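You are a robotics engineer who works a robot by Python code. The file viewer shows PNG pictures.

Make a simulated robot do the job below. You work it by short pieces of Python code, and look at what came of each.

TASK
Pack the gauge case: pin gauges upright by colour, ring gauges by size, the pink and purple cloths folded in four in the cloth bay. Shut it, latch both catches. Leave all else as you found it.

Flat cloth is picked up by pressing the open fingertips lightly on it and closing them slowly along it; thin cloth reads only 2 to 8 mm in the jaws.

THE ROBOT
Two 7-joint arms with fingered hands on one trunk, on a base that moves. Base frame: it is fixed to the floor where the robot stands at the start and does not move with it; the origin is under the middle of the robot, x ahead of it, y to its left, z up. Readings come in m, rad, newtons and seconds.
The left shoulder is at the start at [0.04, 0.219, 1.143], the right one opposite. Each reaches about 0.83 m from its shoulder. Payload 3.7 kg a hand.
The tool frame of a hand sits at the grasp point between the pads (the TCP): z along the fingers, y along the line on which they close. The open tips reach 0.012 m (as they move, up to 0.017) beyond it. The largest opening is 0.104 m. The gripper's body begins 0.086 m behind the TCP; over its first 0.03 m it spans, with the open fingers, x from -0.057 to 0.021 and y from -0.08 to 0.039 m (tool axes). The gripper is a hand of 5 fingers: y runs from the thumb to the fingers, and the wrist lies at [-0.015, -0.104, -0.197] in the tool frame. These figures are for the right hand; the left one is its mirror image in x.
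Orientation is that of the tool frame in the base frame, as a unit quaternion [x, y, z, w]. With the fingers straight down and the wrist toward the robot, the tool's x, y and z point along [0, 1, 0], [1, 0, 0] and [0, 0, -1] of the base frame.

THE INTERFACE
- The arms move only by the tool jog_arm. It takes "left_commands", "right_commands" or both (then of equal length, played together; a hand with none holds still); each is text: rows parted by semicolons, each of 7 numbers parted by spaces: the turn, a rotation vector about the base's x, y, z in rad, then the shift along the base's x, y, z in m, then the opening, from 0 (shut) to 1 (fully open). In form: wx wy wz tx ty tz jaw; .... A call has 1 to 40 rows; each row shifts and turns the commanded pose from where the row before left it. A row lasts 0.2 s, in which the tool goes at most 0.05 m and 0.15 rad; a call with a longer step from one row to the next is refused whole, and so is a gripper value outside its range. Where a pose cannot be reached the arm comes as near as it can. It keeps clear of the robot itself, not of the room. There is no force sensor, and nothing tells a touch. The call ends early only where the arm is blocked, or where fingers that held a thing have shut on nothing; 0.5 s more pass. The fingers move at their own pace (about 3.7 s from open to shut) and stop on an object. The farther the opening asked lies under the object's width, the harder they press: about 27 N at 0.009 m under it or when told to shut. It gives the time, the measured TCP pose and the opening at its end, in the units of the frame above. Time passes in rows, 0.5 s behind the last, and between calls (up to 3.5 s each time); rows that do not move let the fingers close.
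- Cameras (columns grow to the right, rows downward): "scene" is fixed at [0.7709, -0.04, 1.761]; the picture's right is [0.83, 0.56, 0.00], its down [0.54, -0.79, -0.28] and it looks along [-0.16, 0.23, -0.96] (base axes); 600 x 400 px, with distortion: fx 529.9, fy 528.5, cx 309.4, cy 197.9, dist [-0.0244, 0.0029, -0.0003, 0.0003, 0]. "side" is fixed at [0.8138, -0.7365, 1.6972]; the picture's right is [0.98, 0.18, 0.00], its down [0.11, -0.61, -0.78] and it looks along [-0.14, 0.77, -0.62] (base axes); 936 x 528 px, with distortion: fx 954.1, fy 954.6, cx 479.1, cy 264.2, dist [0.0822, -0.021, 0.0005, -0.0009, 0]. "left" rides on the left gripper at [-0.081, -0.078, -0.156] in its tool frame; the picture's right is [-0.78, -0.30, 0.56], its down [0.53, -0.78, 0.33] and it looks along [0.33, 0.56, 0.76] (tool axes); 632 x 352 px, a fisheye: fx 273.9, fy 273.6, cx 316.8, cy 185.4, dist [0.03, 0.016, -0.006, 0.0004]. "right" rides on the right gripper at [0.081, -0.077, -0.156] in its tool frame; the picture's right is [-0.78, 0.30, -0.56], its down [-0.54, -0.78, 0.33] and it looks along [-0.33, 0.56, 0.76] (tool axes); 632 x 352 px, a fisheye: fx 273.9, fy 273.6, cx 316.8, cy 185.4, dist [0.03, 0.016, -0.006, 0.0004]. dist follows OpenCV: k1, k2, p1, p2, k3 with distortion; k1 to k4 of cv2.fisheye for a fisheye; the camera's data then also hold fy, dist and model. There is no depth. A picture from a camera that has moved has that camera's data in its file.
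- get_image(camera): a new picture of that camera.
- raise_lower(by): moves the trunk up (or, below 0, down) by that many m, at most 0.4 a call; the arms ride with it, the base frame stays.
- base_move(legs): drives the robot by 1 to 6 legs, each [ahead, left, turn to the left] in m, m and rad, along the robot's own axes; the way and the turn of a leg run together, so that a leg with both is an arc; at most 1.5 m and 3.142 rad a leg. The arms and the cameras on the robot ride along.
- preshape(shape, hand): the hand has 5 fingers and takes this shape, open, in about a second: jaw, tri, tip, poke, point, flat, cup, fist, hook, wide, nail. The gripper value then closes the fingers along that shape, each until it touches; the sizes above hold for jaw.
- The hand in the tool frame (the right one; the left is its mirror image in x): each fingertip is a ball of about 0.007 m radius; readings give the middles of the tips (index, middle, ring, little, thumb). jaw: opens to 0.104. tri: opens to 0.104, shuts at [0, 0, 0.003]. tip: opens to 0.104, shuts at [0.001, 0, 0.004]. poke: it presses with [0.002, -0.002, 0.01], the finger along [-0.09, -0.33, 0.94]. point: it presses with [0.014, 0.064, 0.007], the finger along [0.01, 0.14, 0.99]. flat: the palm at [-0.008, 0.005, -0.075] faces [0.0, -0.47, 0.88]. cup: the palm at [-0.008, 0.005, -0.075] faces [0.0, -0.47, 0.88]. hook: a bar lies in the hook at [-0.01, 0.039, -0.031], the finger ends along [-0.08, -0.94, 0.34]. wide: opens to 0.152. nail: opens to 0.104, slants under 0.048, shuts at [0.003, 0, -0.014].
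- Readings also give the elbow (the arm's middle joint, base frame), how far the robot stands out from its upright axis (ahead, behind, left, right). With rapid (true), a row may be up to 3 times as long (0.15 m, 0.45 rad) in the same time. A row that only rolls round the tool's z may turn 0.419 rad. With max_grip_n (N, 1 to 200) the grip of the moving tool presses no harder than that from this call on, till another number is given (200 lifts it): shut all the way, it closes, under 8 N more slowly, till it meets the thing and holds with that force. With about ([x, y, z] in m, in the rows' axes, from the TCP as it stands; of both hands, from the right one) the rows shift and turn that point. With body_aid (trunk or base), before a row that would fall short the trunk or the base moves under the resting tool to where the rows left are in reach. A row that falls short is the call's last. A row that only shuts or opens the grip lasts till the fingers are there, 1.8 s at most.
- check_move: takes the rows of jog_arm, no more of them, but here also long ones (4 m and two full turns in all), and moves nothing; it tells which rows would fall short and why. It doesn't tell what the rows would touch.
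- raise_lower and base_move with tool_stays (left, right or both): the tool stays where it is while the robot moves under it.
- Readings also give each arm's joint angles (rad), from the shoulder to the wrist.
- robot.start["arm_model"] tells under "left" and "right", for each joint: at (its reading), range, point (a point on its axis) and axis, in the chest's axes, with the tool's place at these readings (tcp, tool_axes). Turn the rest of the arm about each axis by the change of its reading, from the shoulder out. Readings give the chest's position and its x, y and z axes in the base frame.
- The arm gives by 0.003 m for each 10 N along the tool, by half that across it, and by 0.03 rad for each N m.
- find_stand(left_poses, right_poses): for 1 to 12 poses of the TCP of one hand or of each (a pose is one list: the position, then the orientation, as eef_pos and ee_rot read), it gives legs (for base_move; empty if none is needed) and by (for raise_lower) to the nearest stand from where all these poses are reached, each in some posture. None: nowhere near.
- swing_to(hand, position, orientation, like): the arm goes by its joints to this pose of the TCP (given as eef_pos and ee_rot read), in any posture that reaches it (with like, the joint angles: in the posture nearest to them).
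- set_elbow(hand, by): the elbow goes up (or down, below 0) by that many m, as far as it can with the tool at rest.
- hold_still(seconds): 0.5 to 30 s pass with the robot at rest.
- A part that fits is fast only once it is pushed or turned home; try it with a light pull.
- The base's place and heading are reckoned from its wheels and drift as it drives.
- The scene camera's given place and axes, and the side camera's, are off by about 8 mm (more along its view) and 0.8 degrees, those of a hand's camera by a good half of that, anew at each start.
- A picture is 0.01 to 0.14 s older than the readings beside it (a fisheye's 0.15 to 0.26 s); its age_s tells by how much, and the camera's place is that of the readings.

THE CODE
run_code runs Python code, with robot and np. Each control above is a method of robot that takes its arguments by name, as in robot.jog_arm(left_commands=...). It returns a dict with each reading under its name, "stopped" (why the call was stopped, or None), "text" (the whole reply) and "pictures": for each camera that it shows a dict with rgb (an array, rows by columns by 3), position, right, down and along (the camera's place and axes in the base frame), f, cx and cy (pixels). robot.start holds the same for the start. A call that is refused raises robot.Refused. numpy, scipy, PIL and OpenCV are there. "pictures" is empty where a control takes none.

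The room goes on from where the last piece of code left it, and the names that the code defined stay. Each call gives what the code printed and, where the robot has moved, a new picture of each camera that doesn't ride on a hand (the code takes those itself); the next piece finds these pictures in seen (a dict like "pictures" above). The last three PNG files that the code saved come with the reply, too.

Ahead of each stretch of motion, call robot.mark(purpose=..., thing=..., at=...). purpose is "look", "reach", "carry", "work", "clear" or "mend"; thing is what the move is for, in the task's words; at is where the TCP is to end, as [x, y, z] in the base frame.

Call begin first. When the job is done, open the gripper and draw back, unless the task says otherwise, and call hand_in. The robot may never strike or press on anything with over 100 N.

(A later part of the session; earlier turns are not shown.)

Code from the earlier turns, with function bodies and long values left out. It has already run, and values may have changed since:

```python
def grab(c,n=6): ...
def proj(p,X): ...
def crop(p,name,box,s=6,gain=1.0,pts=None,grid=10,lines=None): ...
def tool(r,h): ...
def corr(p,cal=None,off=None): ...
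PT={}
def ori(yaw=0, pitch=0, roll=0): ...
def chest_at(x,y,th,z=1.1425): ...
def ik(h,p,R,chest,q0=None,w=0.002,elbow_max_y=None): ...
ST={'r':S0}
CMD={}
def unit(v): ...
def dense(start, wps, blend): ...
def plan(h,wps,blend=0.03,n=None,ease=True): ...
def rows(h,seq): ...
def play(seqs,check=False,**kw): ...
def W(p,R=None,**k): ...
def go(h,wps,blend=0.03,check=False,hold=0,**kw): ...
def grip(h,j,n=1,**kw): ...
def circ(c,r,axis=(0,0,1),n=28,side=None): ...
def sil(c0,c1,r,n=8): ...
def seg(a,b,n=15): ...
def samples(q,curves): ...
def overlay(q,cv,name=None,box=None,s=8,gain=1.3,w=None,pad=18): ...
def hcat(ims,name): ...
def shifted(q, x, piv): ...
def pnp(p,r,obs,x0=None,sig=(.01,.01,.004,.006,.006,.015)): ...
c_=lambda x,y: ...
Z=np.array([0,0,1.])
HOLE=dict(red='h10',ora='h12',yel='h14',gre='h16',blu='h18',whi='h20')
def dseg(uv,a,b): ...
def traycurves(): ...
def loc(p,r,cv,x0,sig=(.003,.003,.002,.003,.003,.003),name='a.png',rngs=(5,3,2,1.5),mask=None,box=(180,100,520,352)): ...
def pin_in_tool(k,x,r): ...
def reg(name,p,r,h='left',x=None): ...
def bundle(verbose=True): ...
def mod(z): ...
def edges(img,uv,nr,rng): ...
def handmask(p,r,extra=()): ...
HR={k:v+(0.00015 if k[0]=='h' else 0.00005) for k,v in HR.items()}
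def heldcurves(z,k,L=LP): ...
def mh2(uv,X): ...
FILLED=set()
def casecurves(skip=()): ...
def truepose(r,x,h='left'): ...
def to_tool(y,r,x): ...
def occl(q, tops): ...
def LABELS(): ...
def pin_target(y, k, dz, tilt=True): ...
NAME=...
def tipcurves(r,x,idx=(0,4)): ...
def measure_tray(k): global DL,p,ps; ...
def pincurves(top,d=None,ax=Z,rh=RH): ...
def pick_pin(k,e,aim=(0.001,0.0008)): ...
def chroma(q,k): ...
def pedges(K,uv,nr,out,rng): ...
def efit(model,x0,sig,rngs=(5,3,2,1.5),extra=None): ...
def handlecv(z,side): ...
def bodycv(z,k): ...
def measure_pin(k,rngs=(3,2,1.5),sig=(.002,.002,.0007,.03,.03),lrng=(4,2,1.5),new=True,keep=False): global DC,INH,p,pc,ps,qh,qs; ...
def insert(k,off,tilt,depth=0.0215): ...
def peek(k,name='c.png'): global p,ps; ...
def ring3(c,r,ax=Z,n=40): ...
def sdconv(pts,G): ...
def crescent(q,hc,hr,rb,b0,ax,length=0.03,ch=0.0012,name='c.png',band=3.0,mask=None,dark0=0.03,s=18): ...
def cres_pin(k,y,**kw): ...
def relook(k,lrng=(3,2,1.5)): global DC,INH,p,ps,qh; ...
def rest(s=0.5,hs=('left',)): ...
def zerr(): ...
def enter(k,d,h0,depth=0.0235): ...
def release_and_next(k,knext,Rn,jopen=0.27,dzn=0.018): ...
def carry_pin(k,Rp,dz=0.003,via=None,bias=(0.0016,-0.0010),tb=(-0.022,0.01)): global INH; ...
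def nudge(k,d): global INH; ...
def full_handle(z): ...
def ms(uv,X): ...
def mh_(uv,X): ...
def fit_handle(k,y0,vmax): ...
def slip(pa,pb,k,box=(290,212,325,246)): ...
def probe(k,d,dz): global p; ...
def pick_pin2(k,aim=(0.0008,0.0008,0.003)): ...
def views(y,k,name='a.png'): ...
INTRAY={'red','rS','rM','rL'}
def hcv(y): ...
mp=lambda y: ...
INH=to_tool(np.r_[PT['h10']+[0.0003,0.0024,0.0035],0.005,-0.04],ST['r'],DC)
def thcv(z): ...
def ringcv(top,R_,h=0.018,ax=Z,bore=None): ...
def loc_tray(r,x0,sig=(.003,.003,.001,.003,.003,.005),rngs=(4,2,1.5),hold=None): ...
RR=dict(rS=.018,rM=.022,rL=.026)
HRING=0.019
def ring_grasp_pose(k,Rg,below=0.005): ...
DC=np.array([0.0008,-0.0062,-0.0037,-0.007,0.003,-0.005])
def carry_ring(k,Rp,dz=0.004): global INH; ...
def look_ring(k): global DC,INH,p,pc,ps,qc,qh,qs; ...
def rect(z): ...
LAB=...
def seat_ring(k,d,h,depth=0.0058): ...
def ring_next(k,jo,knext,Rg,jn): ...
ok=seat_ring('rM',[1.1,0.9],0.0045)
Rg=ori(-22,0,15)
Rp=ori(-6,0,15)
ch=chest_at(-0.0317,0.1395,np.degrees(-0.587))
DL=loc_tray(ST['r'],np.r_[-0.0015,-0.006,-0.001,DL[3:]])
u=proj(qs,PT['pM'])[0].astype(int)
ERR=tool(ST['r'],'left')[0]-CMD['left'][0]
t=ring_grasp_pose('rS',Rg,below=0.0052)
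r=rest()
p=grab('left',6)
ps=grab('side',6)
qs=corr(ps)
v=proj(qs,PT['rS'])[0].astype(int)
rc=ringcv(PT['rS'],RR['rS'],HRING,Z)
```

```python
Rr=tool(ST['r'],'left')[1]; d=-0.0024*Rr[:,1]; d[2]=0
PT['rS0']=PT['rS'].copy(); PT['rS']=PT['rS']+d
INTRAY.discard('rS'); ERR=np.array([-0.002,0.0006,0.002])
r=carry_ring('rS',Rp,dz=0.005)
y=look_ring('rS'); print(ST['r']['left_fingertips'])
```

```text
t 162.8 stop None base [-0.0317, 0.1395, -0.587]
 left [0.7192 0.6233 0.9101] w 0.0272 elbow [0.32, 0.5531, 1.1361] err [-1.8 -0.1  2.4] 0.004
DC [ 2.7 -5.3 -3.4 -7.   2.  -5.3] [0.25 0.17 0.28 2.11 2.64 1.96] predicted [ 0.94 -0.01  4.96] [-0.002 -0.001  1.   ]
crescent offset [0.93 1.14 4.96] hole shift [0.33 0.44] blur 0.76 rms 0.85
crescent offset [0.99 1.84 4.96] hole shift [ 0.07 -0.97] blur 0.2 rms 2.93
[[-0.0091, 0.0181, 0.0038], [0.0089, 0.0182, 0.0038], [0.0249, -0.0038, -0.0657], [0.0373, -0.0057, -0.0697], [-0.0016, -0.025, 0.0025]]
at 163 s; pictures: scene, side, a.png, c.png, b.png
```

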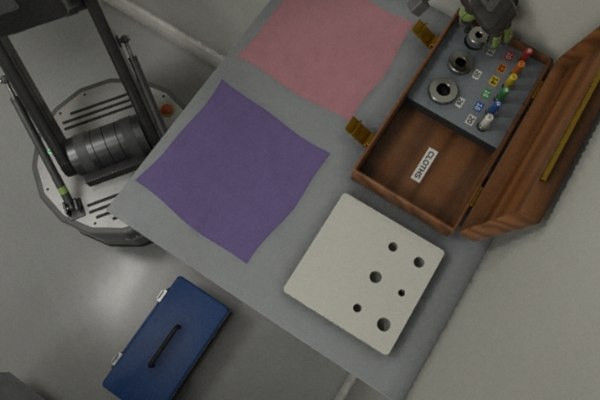

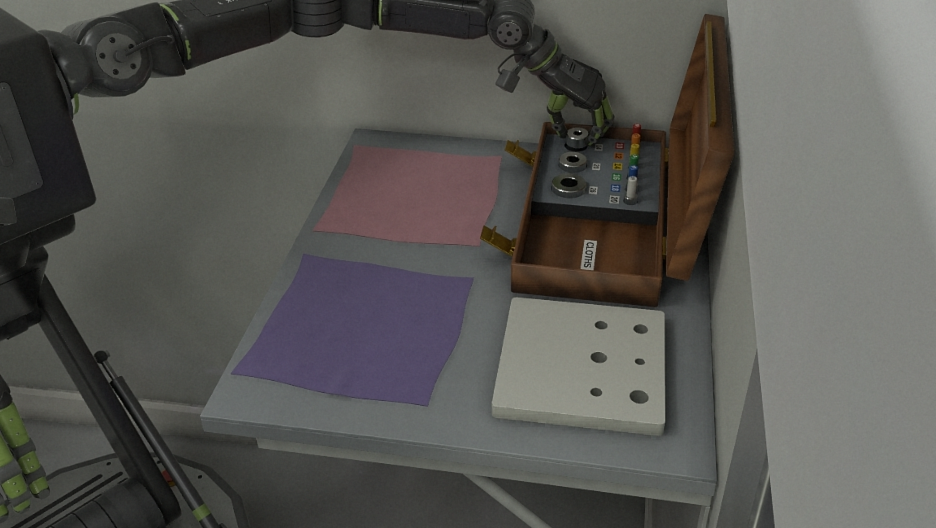

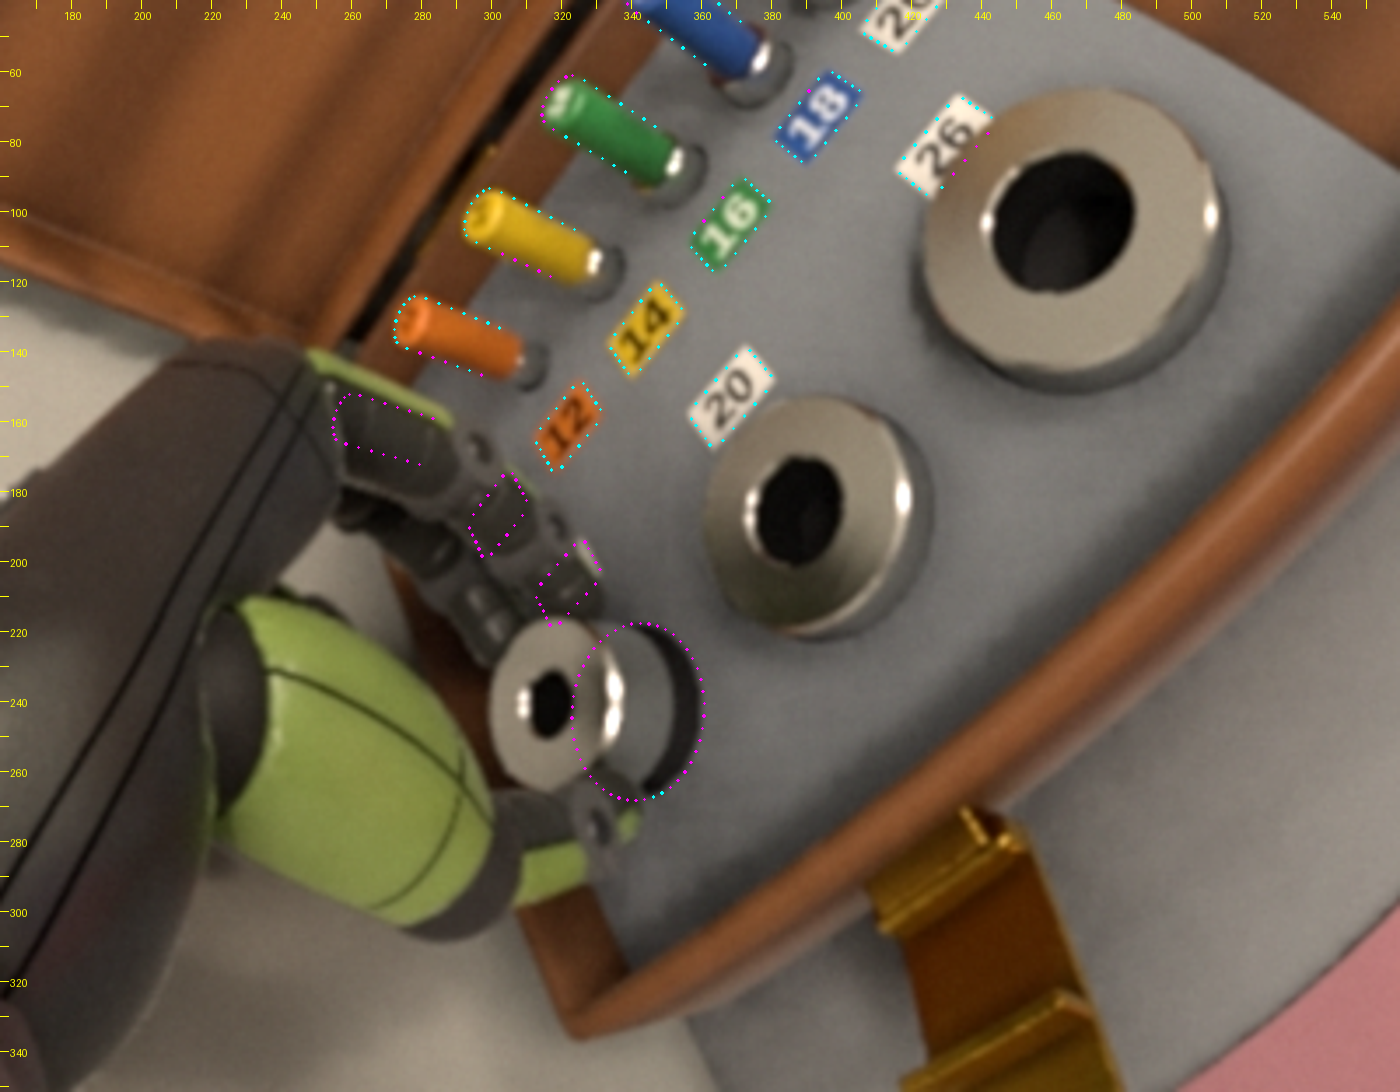

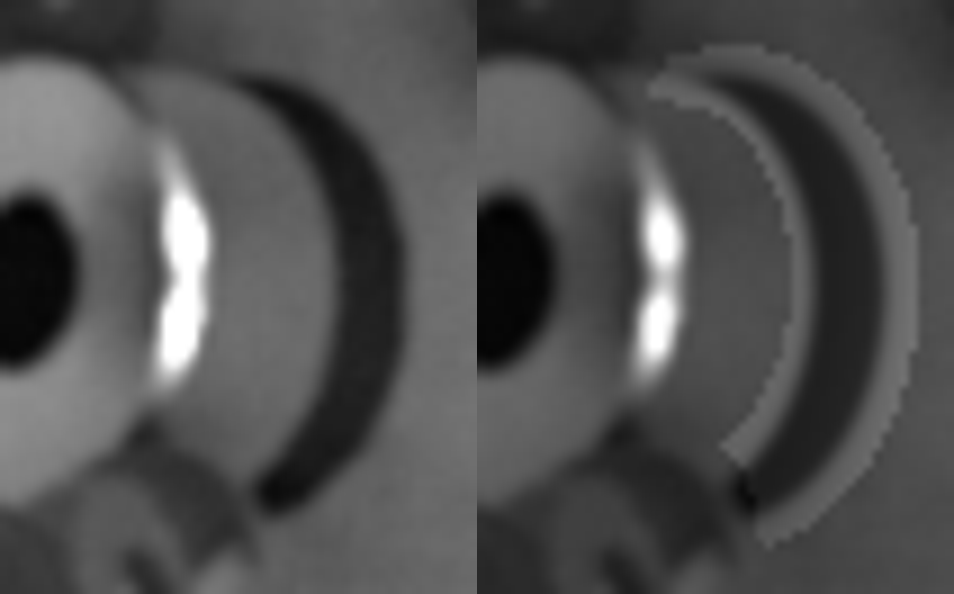

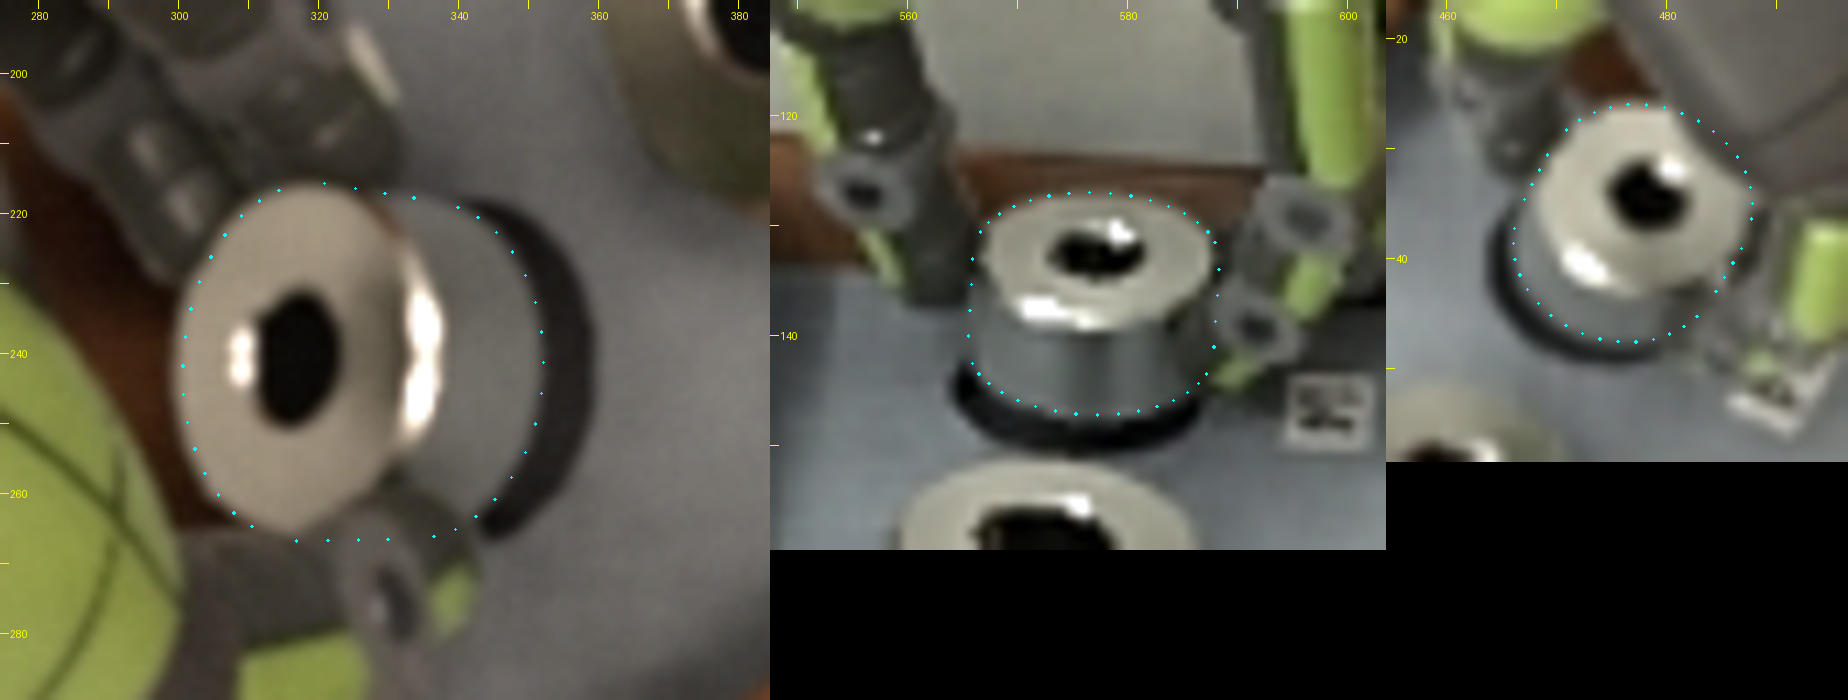

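```python
ok=seat_ring('rS',[-0.95,-0.8],0.005,depth=0.004); print(ok)
ps=grab('side',6); qs=corr(ps); p=grab('left',4); pc=grab('scene',6)
u=proj(qs,PT['pS'])[0].astype(int)
hcat([crop(ps,None,(u[0]-40,u[1]-40,u[0]+40,u[1]+40),8,2.0),crop(p,None,(260,170,400,300),5,1.6)],'b.png')
```

```text
t 164.1 stop None base [-0.0317, 0.1395, -0.587]
 left [0.718  0.6219 0.903 ] w 0.0268 elbow [0.32, 0.5531, 1.1361] err [-2.1 -0.7  4.3] 0.005
dzerr 1.9000000000000128 [[-0.0091, 0.0181, 0.0038], [0.0089, 0.0182, 0.0038], [0.0249, -0.0038, -0.0657], [0.0373, -0.0057, -0.0697], [-0.0016, -0.025, 0.0025]]
False
at 164 s; pictures: scene, side, b.png
```

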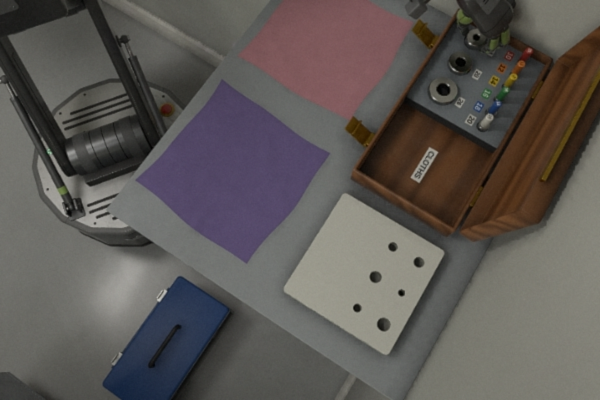

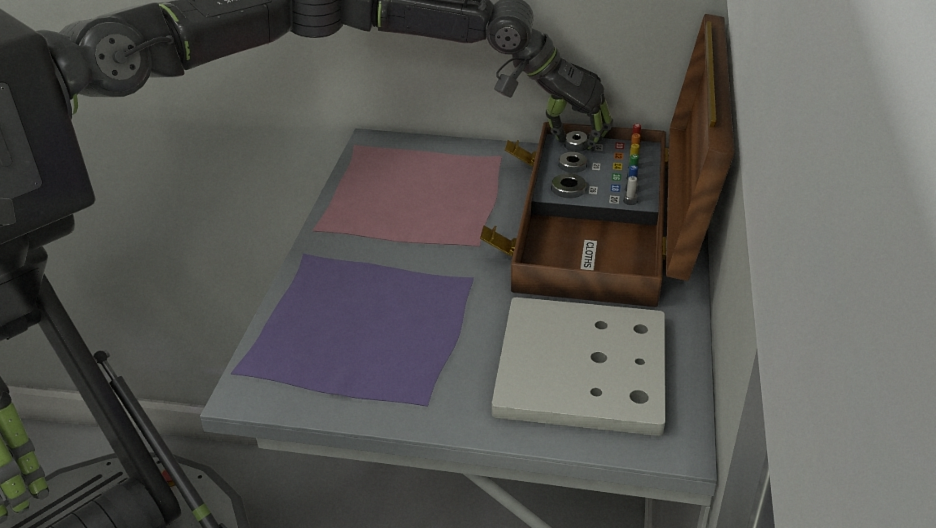

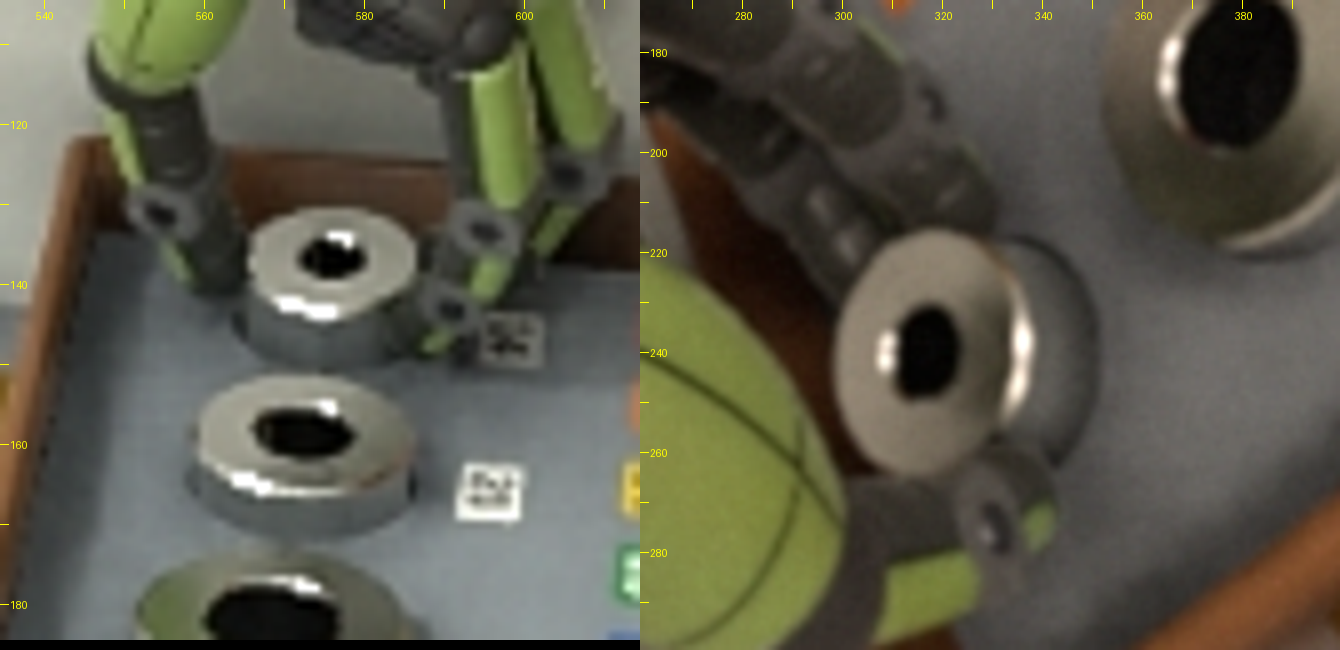

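```python
r=ST['r']; qc=corr(pc); qh=shifted(corr(p),DC,tool(r,'left')[0])
print(HRING,RR,HR['pS'])
def blob(p,uv,rad=6):
    im=p['rgb'].astype(float).mean(2); u,v=int(uv[0]),int(uv[1]); w=im[v-rad:v+rad+1,u-rad:u+rad+1]; m=np.clip(w.min()+0.35*(np.median(w[0])-w.min())-w,0,None)
    yy,xx=np.mgrid[v-rad:v+rad+1,u-rad:u+rad+1]; return np.array([(m*xx).sum(),(m*yy).sum()])/m.sum()
for dz in(0,-0.002,-0.004):
    X=PT['pS']+Z*(HRING+dz); print(dz,proj(qs,X),proj(qh,X),proj(qc,X))
ims=[]
for dz in (0,-0.0025):
    rc=ringcv(PT['pS']+Z*(HRING+dz),RR['rS'],HRING+dz,Z)+[circ(PT['pS']+Z*(HRING+dz),0.007,n=16)]
    ims+=[overlay(qh,rc,None,(285,200,365,280),7,1.8),overlay(qs,rc,None,(556,122,596,156),12,2.2)]
hcat(ims[:2],'a.png'); hcat(ims[2:],'b.png')
```

```text
0.019 {'rS': 0.018, 'rM': 0.022, 'rL': 0.026} 0.01905
0 [[576.4191 134.899 ]] [[313.0732 240.5197]] [[476.9216  35.6305]]
-0.002 [[576.3517 135.9814]] [[315.2219 240.7022]] [[476.5838  36.2464]]
-0.004 [[576.2843 137.062 ]] [[317.3407 240.8801]] [[476.2473  36.8599]]
at 164 s; pictures: a.png, b.png
```

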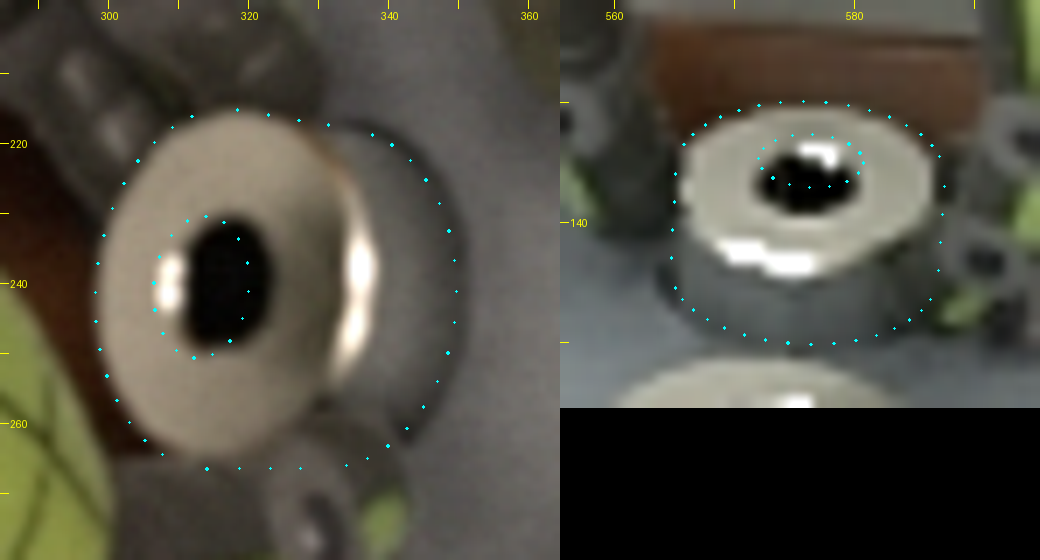

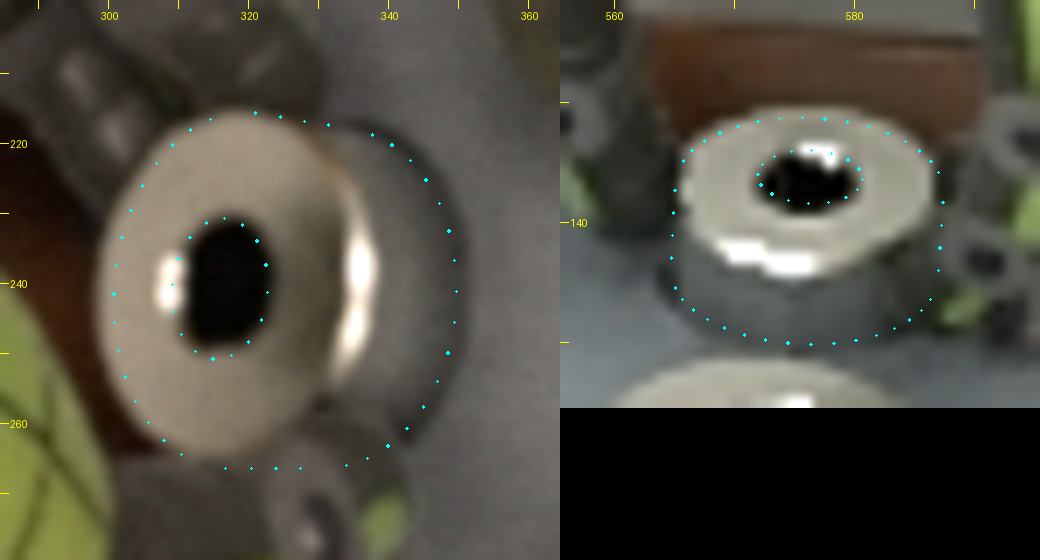

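```python
c=CMD['left'][0].copy()
go('left',[W(c-Z*0.0015,v=0.002)],hold=1); print(ST['r']['left_fingertips'])
if zerr()<0.0052:
    robot.mark(purpose='clear',thing=NAME['rS'],at=(c+Z*0.05).tolist())
    grip('left',0.42)
ps=grab('side',6); qs=corr(ps); p=grab('left',4)
u=proj(qs,PT['pS'])[0].astype(int)
hcat([crop(ps,None,(u[0]-40,u[1]-40,u[0]+40,u[1]+40),8,2.0),crop(p,None,(260,170,400,300),5,1.6)],'b.png')
```

```text
t 164.6 stop None base [-0.0317, 0.1395, -0.587]
 left [0.718  0.6219 0.9029] w 0.0268 elbow [0.32, 0.553, 1.135] err [-2.1 -0.7  5.7] 0.007
[[-0.0091, 0.0181, 0.0038], [0.0089, 0.0182, 0.0038], [0.0249, -0.0038, -0.0657], [0.0373, -0.0057, -0.0697], [-0.0016, -0.025, 0.0025]]
at 165 s; pictures: scene, side, b.png
```

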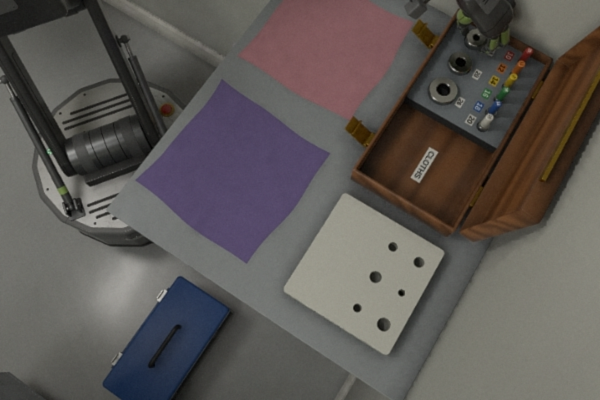

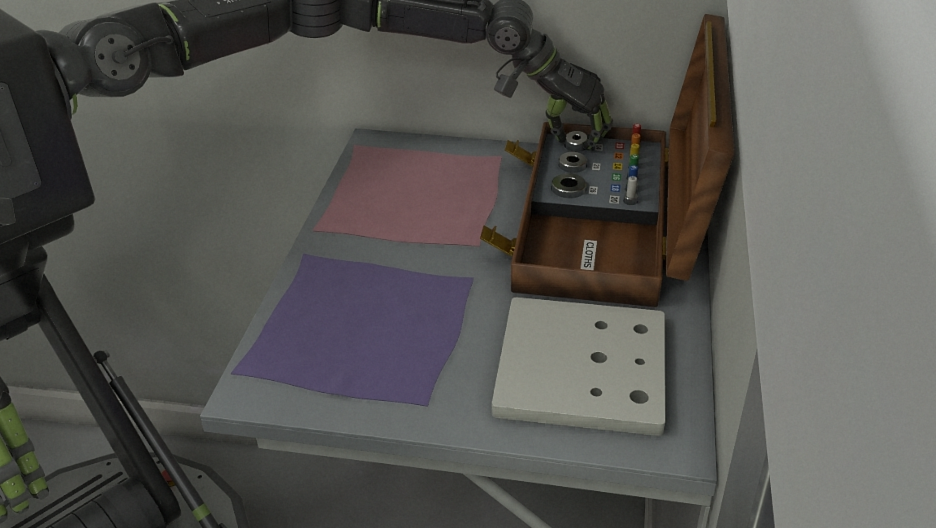

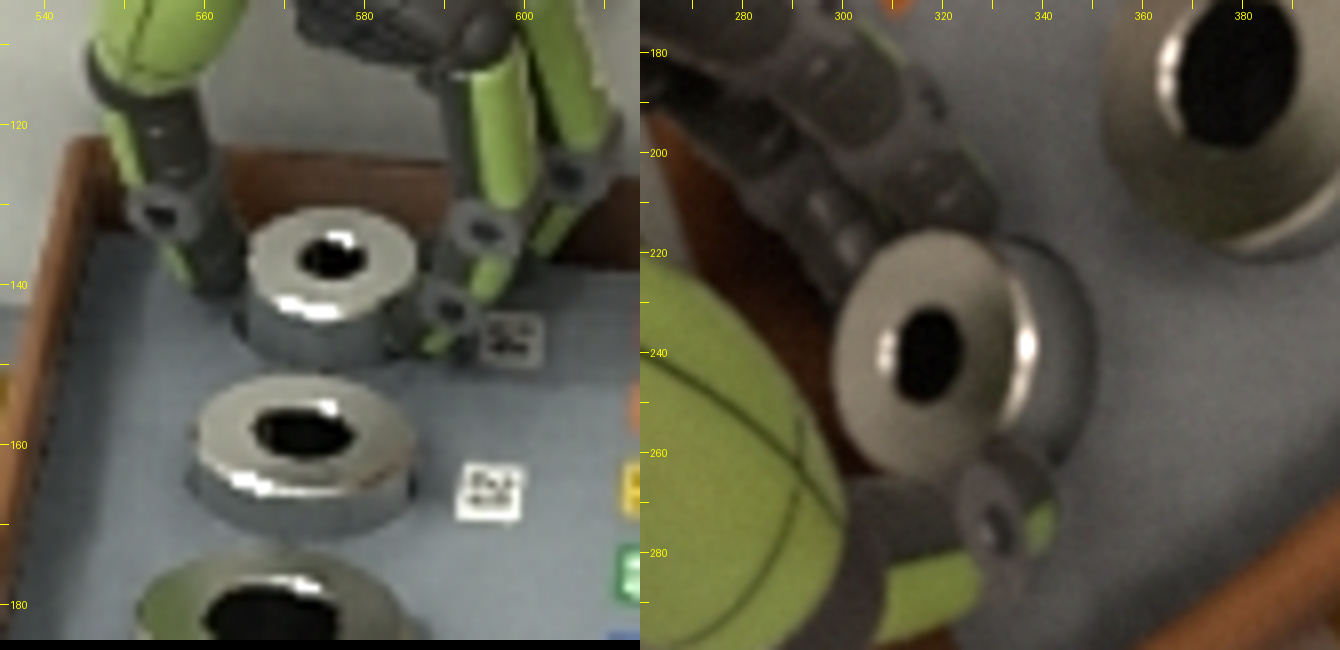

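```python
r=ST['r']; p=grab('left',10); ps=grab('side',10); pc=grab('scene',10); q=corr(p); qs=corr(ps); qc=corr(pc); piv=tool(r,'left')[0]
P,R=truepose(r,DC); b=P+R@INH[0]; ax=R@INH[1]; q0=shifted(q,DC,piv); ub=proj(q0,[b+ax*HRING,b])
m0=handmask(p,r,[(ub[0],ub[1],RR['rS']*1380+3)])
pv=sum([pincurves(PT[h]+Z*0.041) for h in HOLE.values()],[])
x,sd_,tg0=efit(lambda x:[(shifted(q,x,piv),LAB,m0),(shifted(q,x,piv),pv,lambda u,X:0.5*m0(u,X)),(qs,tipcurves(r,x),lambda u,X:np.full(len(u),0.5))],DC,(.002,.002,.0015,.003,.003,.003),(4,2,1.5))
print(x*1000,sd_*1000); qh=shifted(q,x,piv); P,R=truepose(r,x); b=P+R@INH[0]; print('ring bottom',(b-PT['pS'])*1000)
T=np.array(r['left_fingertips']); print('tip bottoms over insert',((P+T@R.T)[:,2]-0.007-PT['pS'][2])*1000)
cv=[circ(PT['pS'],HR['pS'],n=40)]
v=proj(qc,PT['pS'])[0].astype(int)
hcat([overlay(qh,cv,None,(290,205,360,275),10,2.4),overlay(qs,cv+tipcurves(r,x),None,(556,122,600,156),16,2.6),overlay(qc,cv,None,(v[0]-18,v[1]-20,v[0]+20,v[1]+16),14,2.6)],'a.png')
hcat([crop(p,None,(290,205,360,275),10,2.4),crop(ps,None,(556,122,600,156),16,2.6),crop(pc,None,(v[0]-18,v[1]-20,v[0]+20,v[1]+16),14,2.6)],'b.png')
```

```text
[ 2.8933 -5.5335 -3.3627 -6.2369  1.9264 -6.5685] [0.29   0.1649 0.317  2.1323 2.7103 2.0045]
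ring bottom [-0.0576 -1.5913 -2.2012]
tip bottoms over insert [ 2.2043  6.7273 77.8638 84.8376  5.0483]
at 165 s; pictures: a.png, b.png
```

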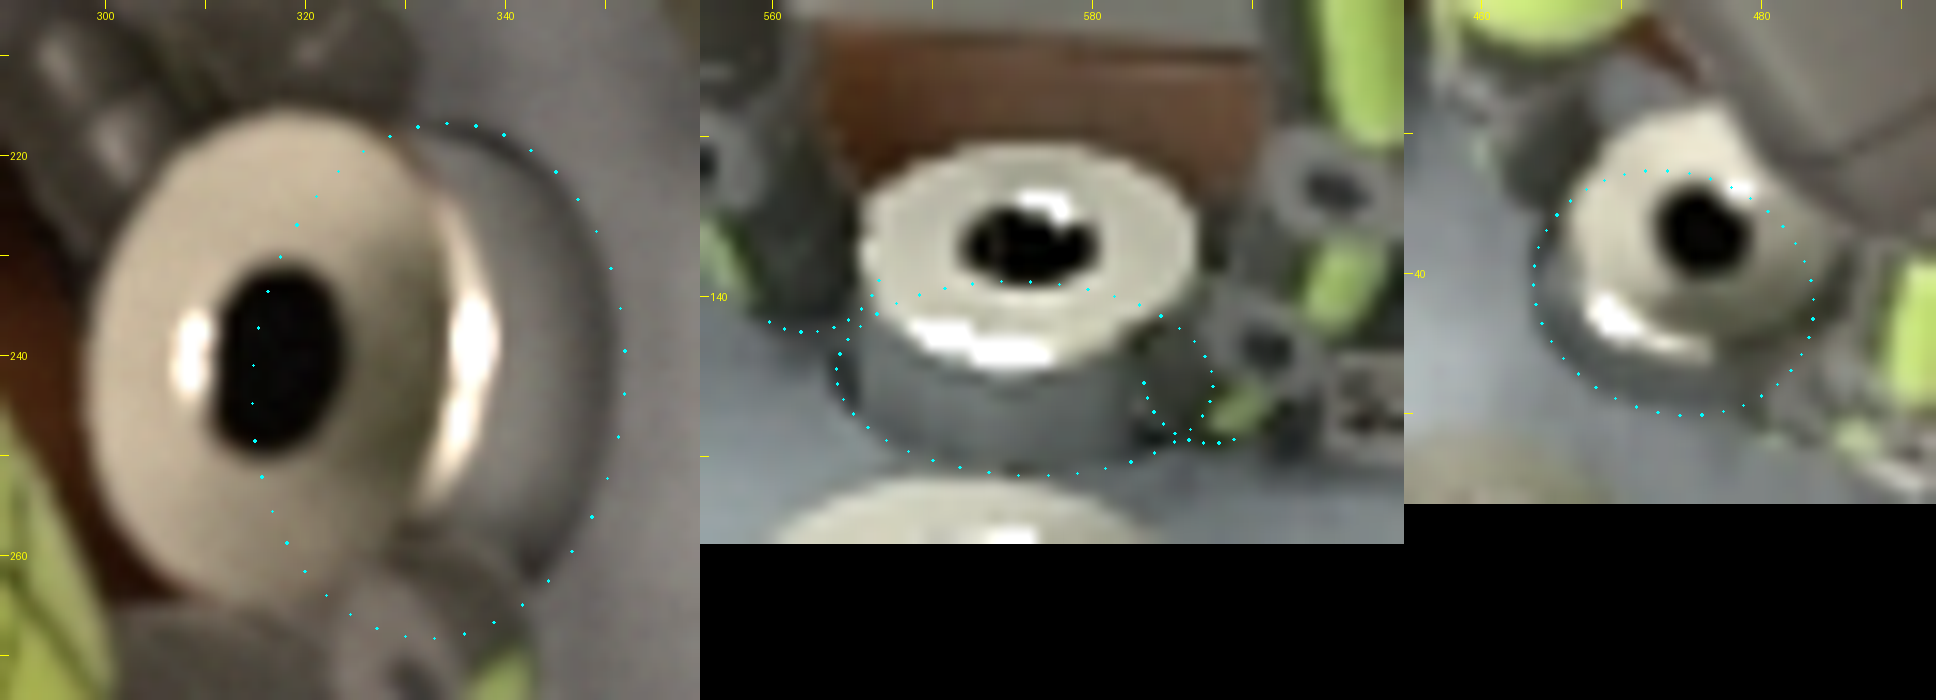

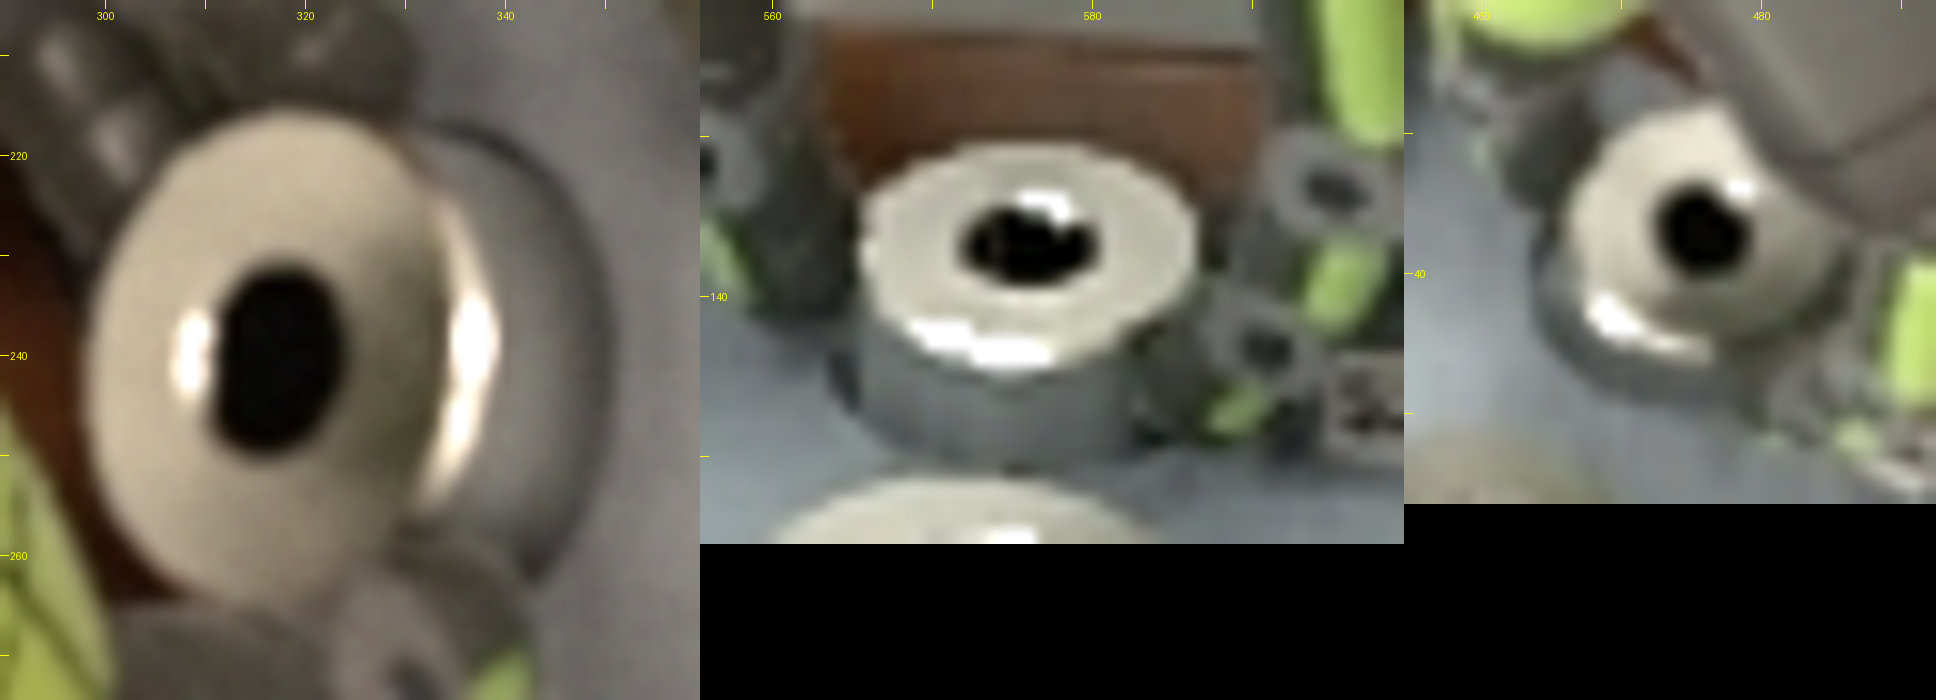

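```python
c=CMD['left'][0].copy()
robot.mark(purpose='clear',thing=NAME['rS'],at=(c+Z*0.05).tolist())
play({'left':[(c+Z*0.003,CMD['left'][1],0.0),(c+Z*0.003,CMD['left'][1],0.42)]})
print(ST['r']['left_fingertips'])
ps=grab('side',6); qs=corr(ps); p=grab('left',4)
u=proj(qs,PT['pS'])[0].astype(int)
hcat([crop(ps,None,(u[0]-40,u[1]-40,u[0]+40,u[1]+40),8,2.0),crop(p,None,(260,170,400,300),5,1.6)],'b.png')
```

```text
t 166.1 stop None base [-0.0317, 0.1395, -0.587]
 left [0.718  0.6225 0.9027] w 0.0469 elbow [0.32, 0.5531, 1.1359] err [-2.1 -0.1  2.5] 0.003
[[-0.0075, 0.0339, 0.0041], [0.0093, 0.0295, 0.0043], [0.0253, -0.0061, -0.0568], [0.037, -0.008, -0.063], [0.0001, -0.0297, 0.0029]]
at 166 s; pictures: scene, side, b.png
```

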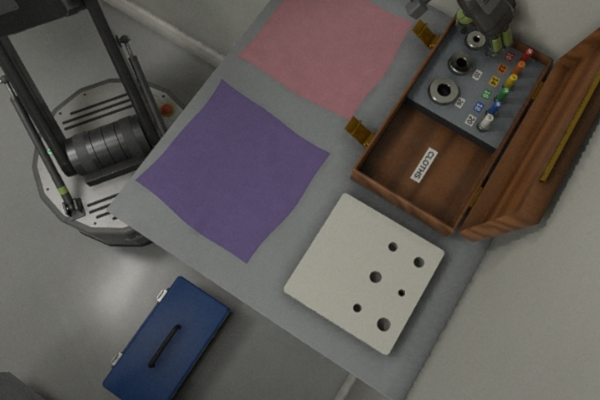

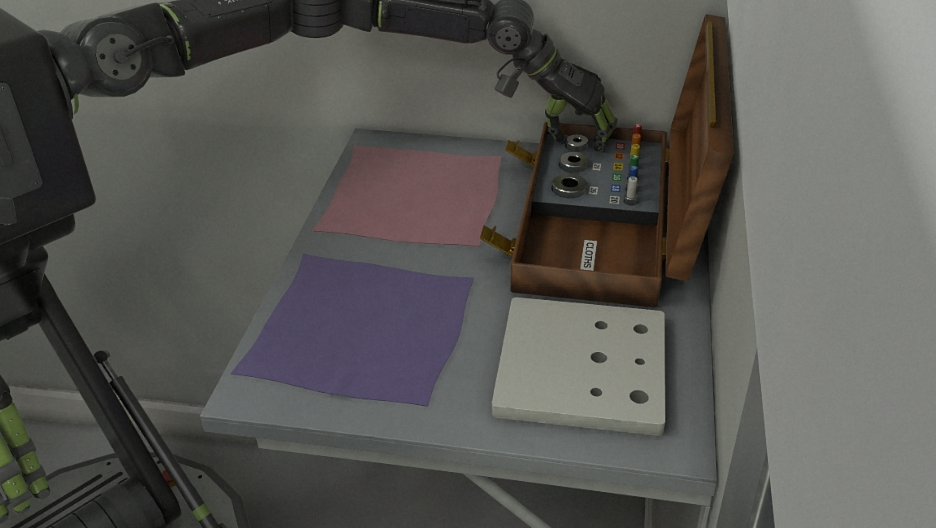

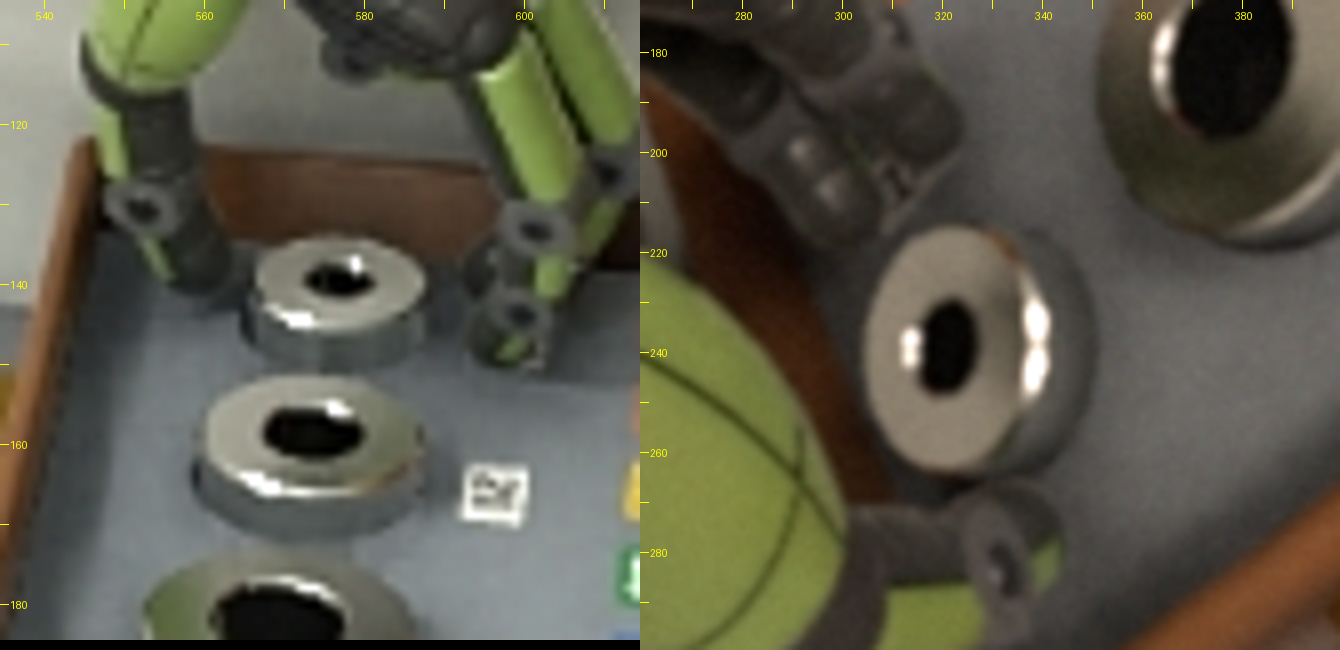

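```python
FILLED.add('pS')
am=robot.start['arm_model']
for h in('left','right'): print(h,[ (np.round(j['range'],2).tolist()) for j in am[h]['joints']] if 'joints' in am[h] else am[h].keys())
ps=grab('side',12); pc=grab('scene',12)
crop(ps,'a.png',(220,235,490,420),6,1.9); crop(pc,'b.png',(125,0,430,275),5,1.7)
```

```text
left dict_keys(['at', 'range', 'point', 'axis', 'slides', 'tcp', 'tool_axes'])
right dict_keys(['at', 'range', 'point', 'axis', 'slides', 'tcp', 'tool_axes'])
at 166 s; pictures: a.png, b.png
```

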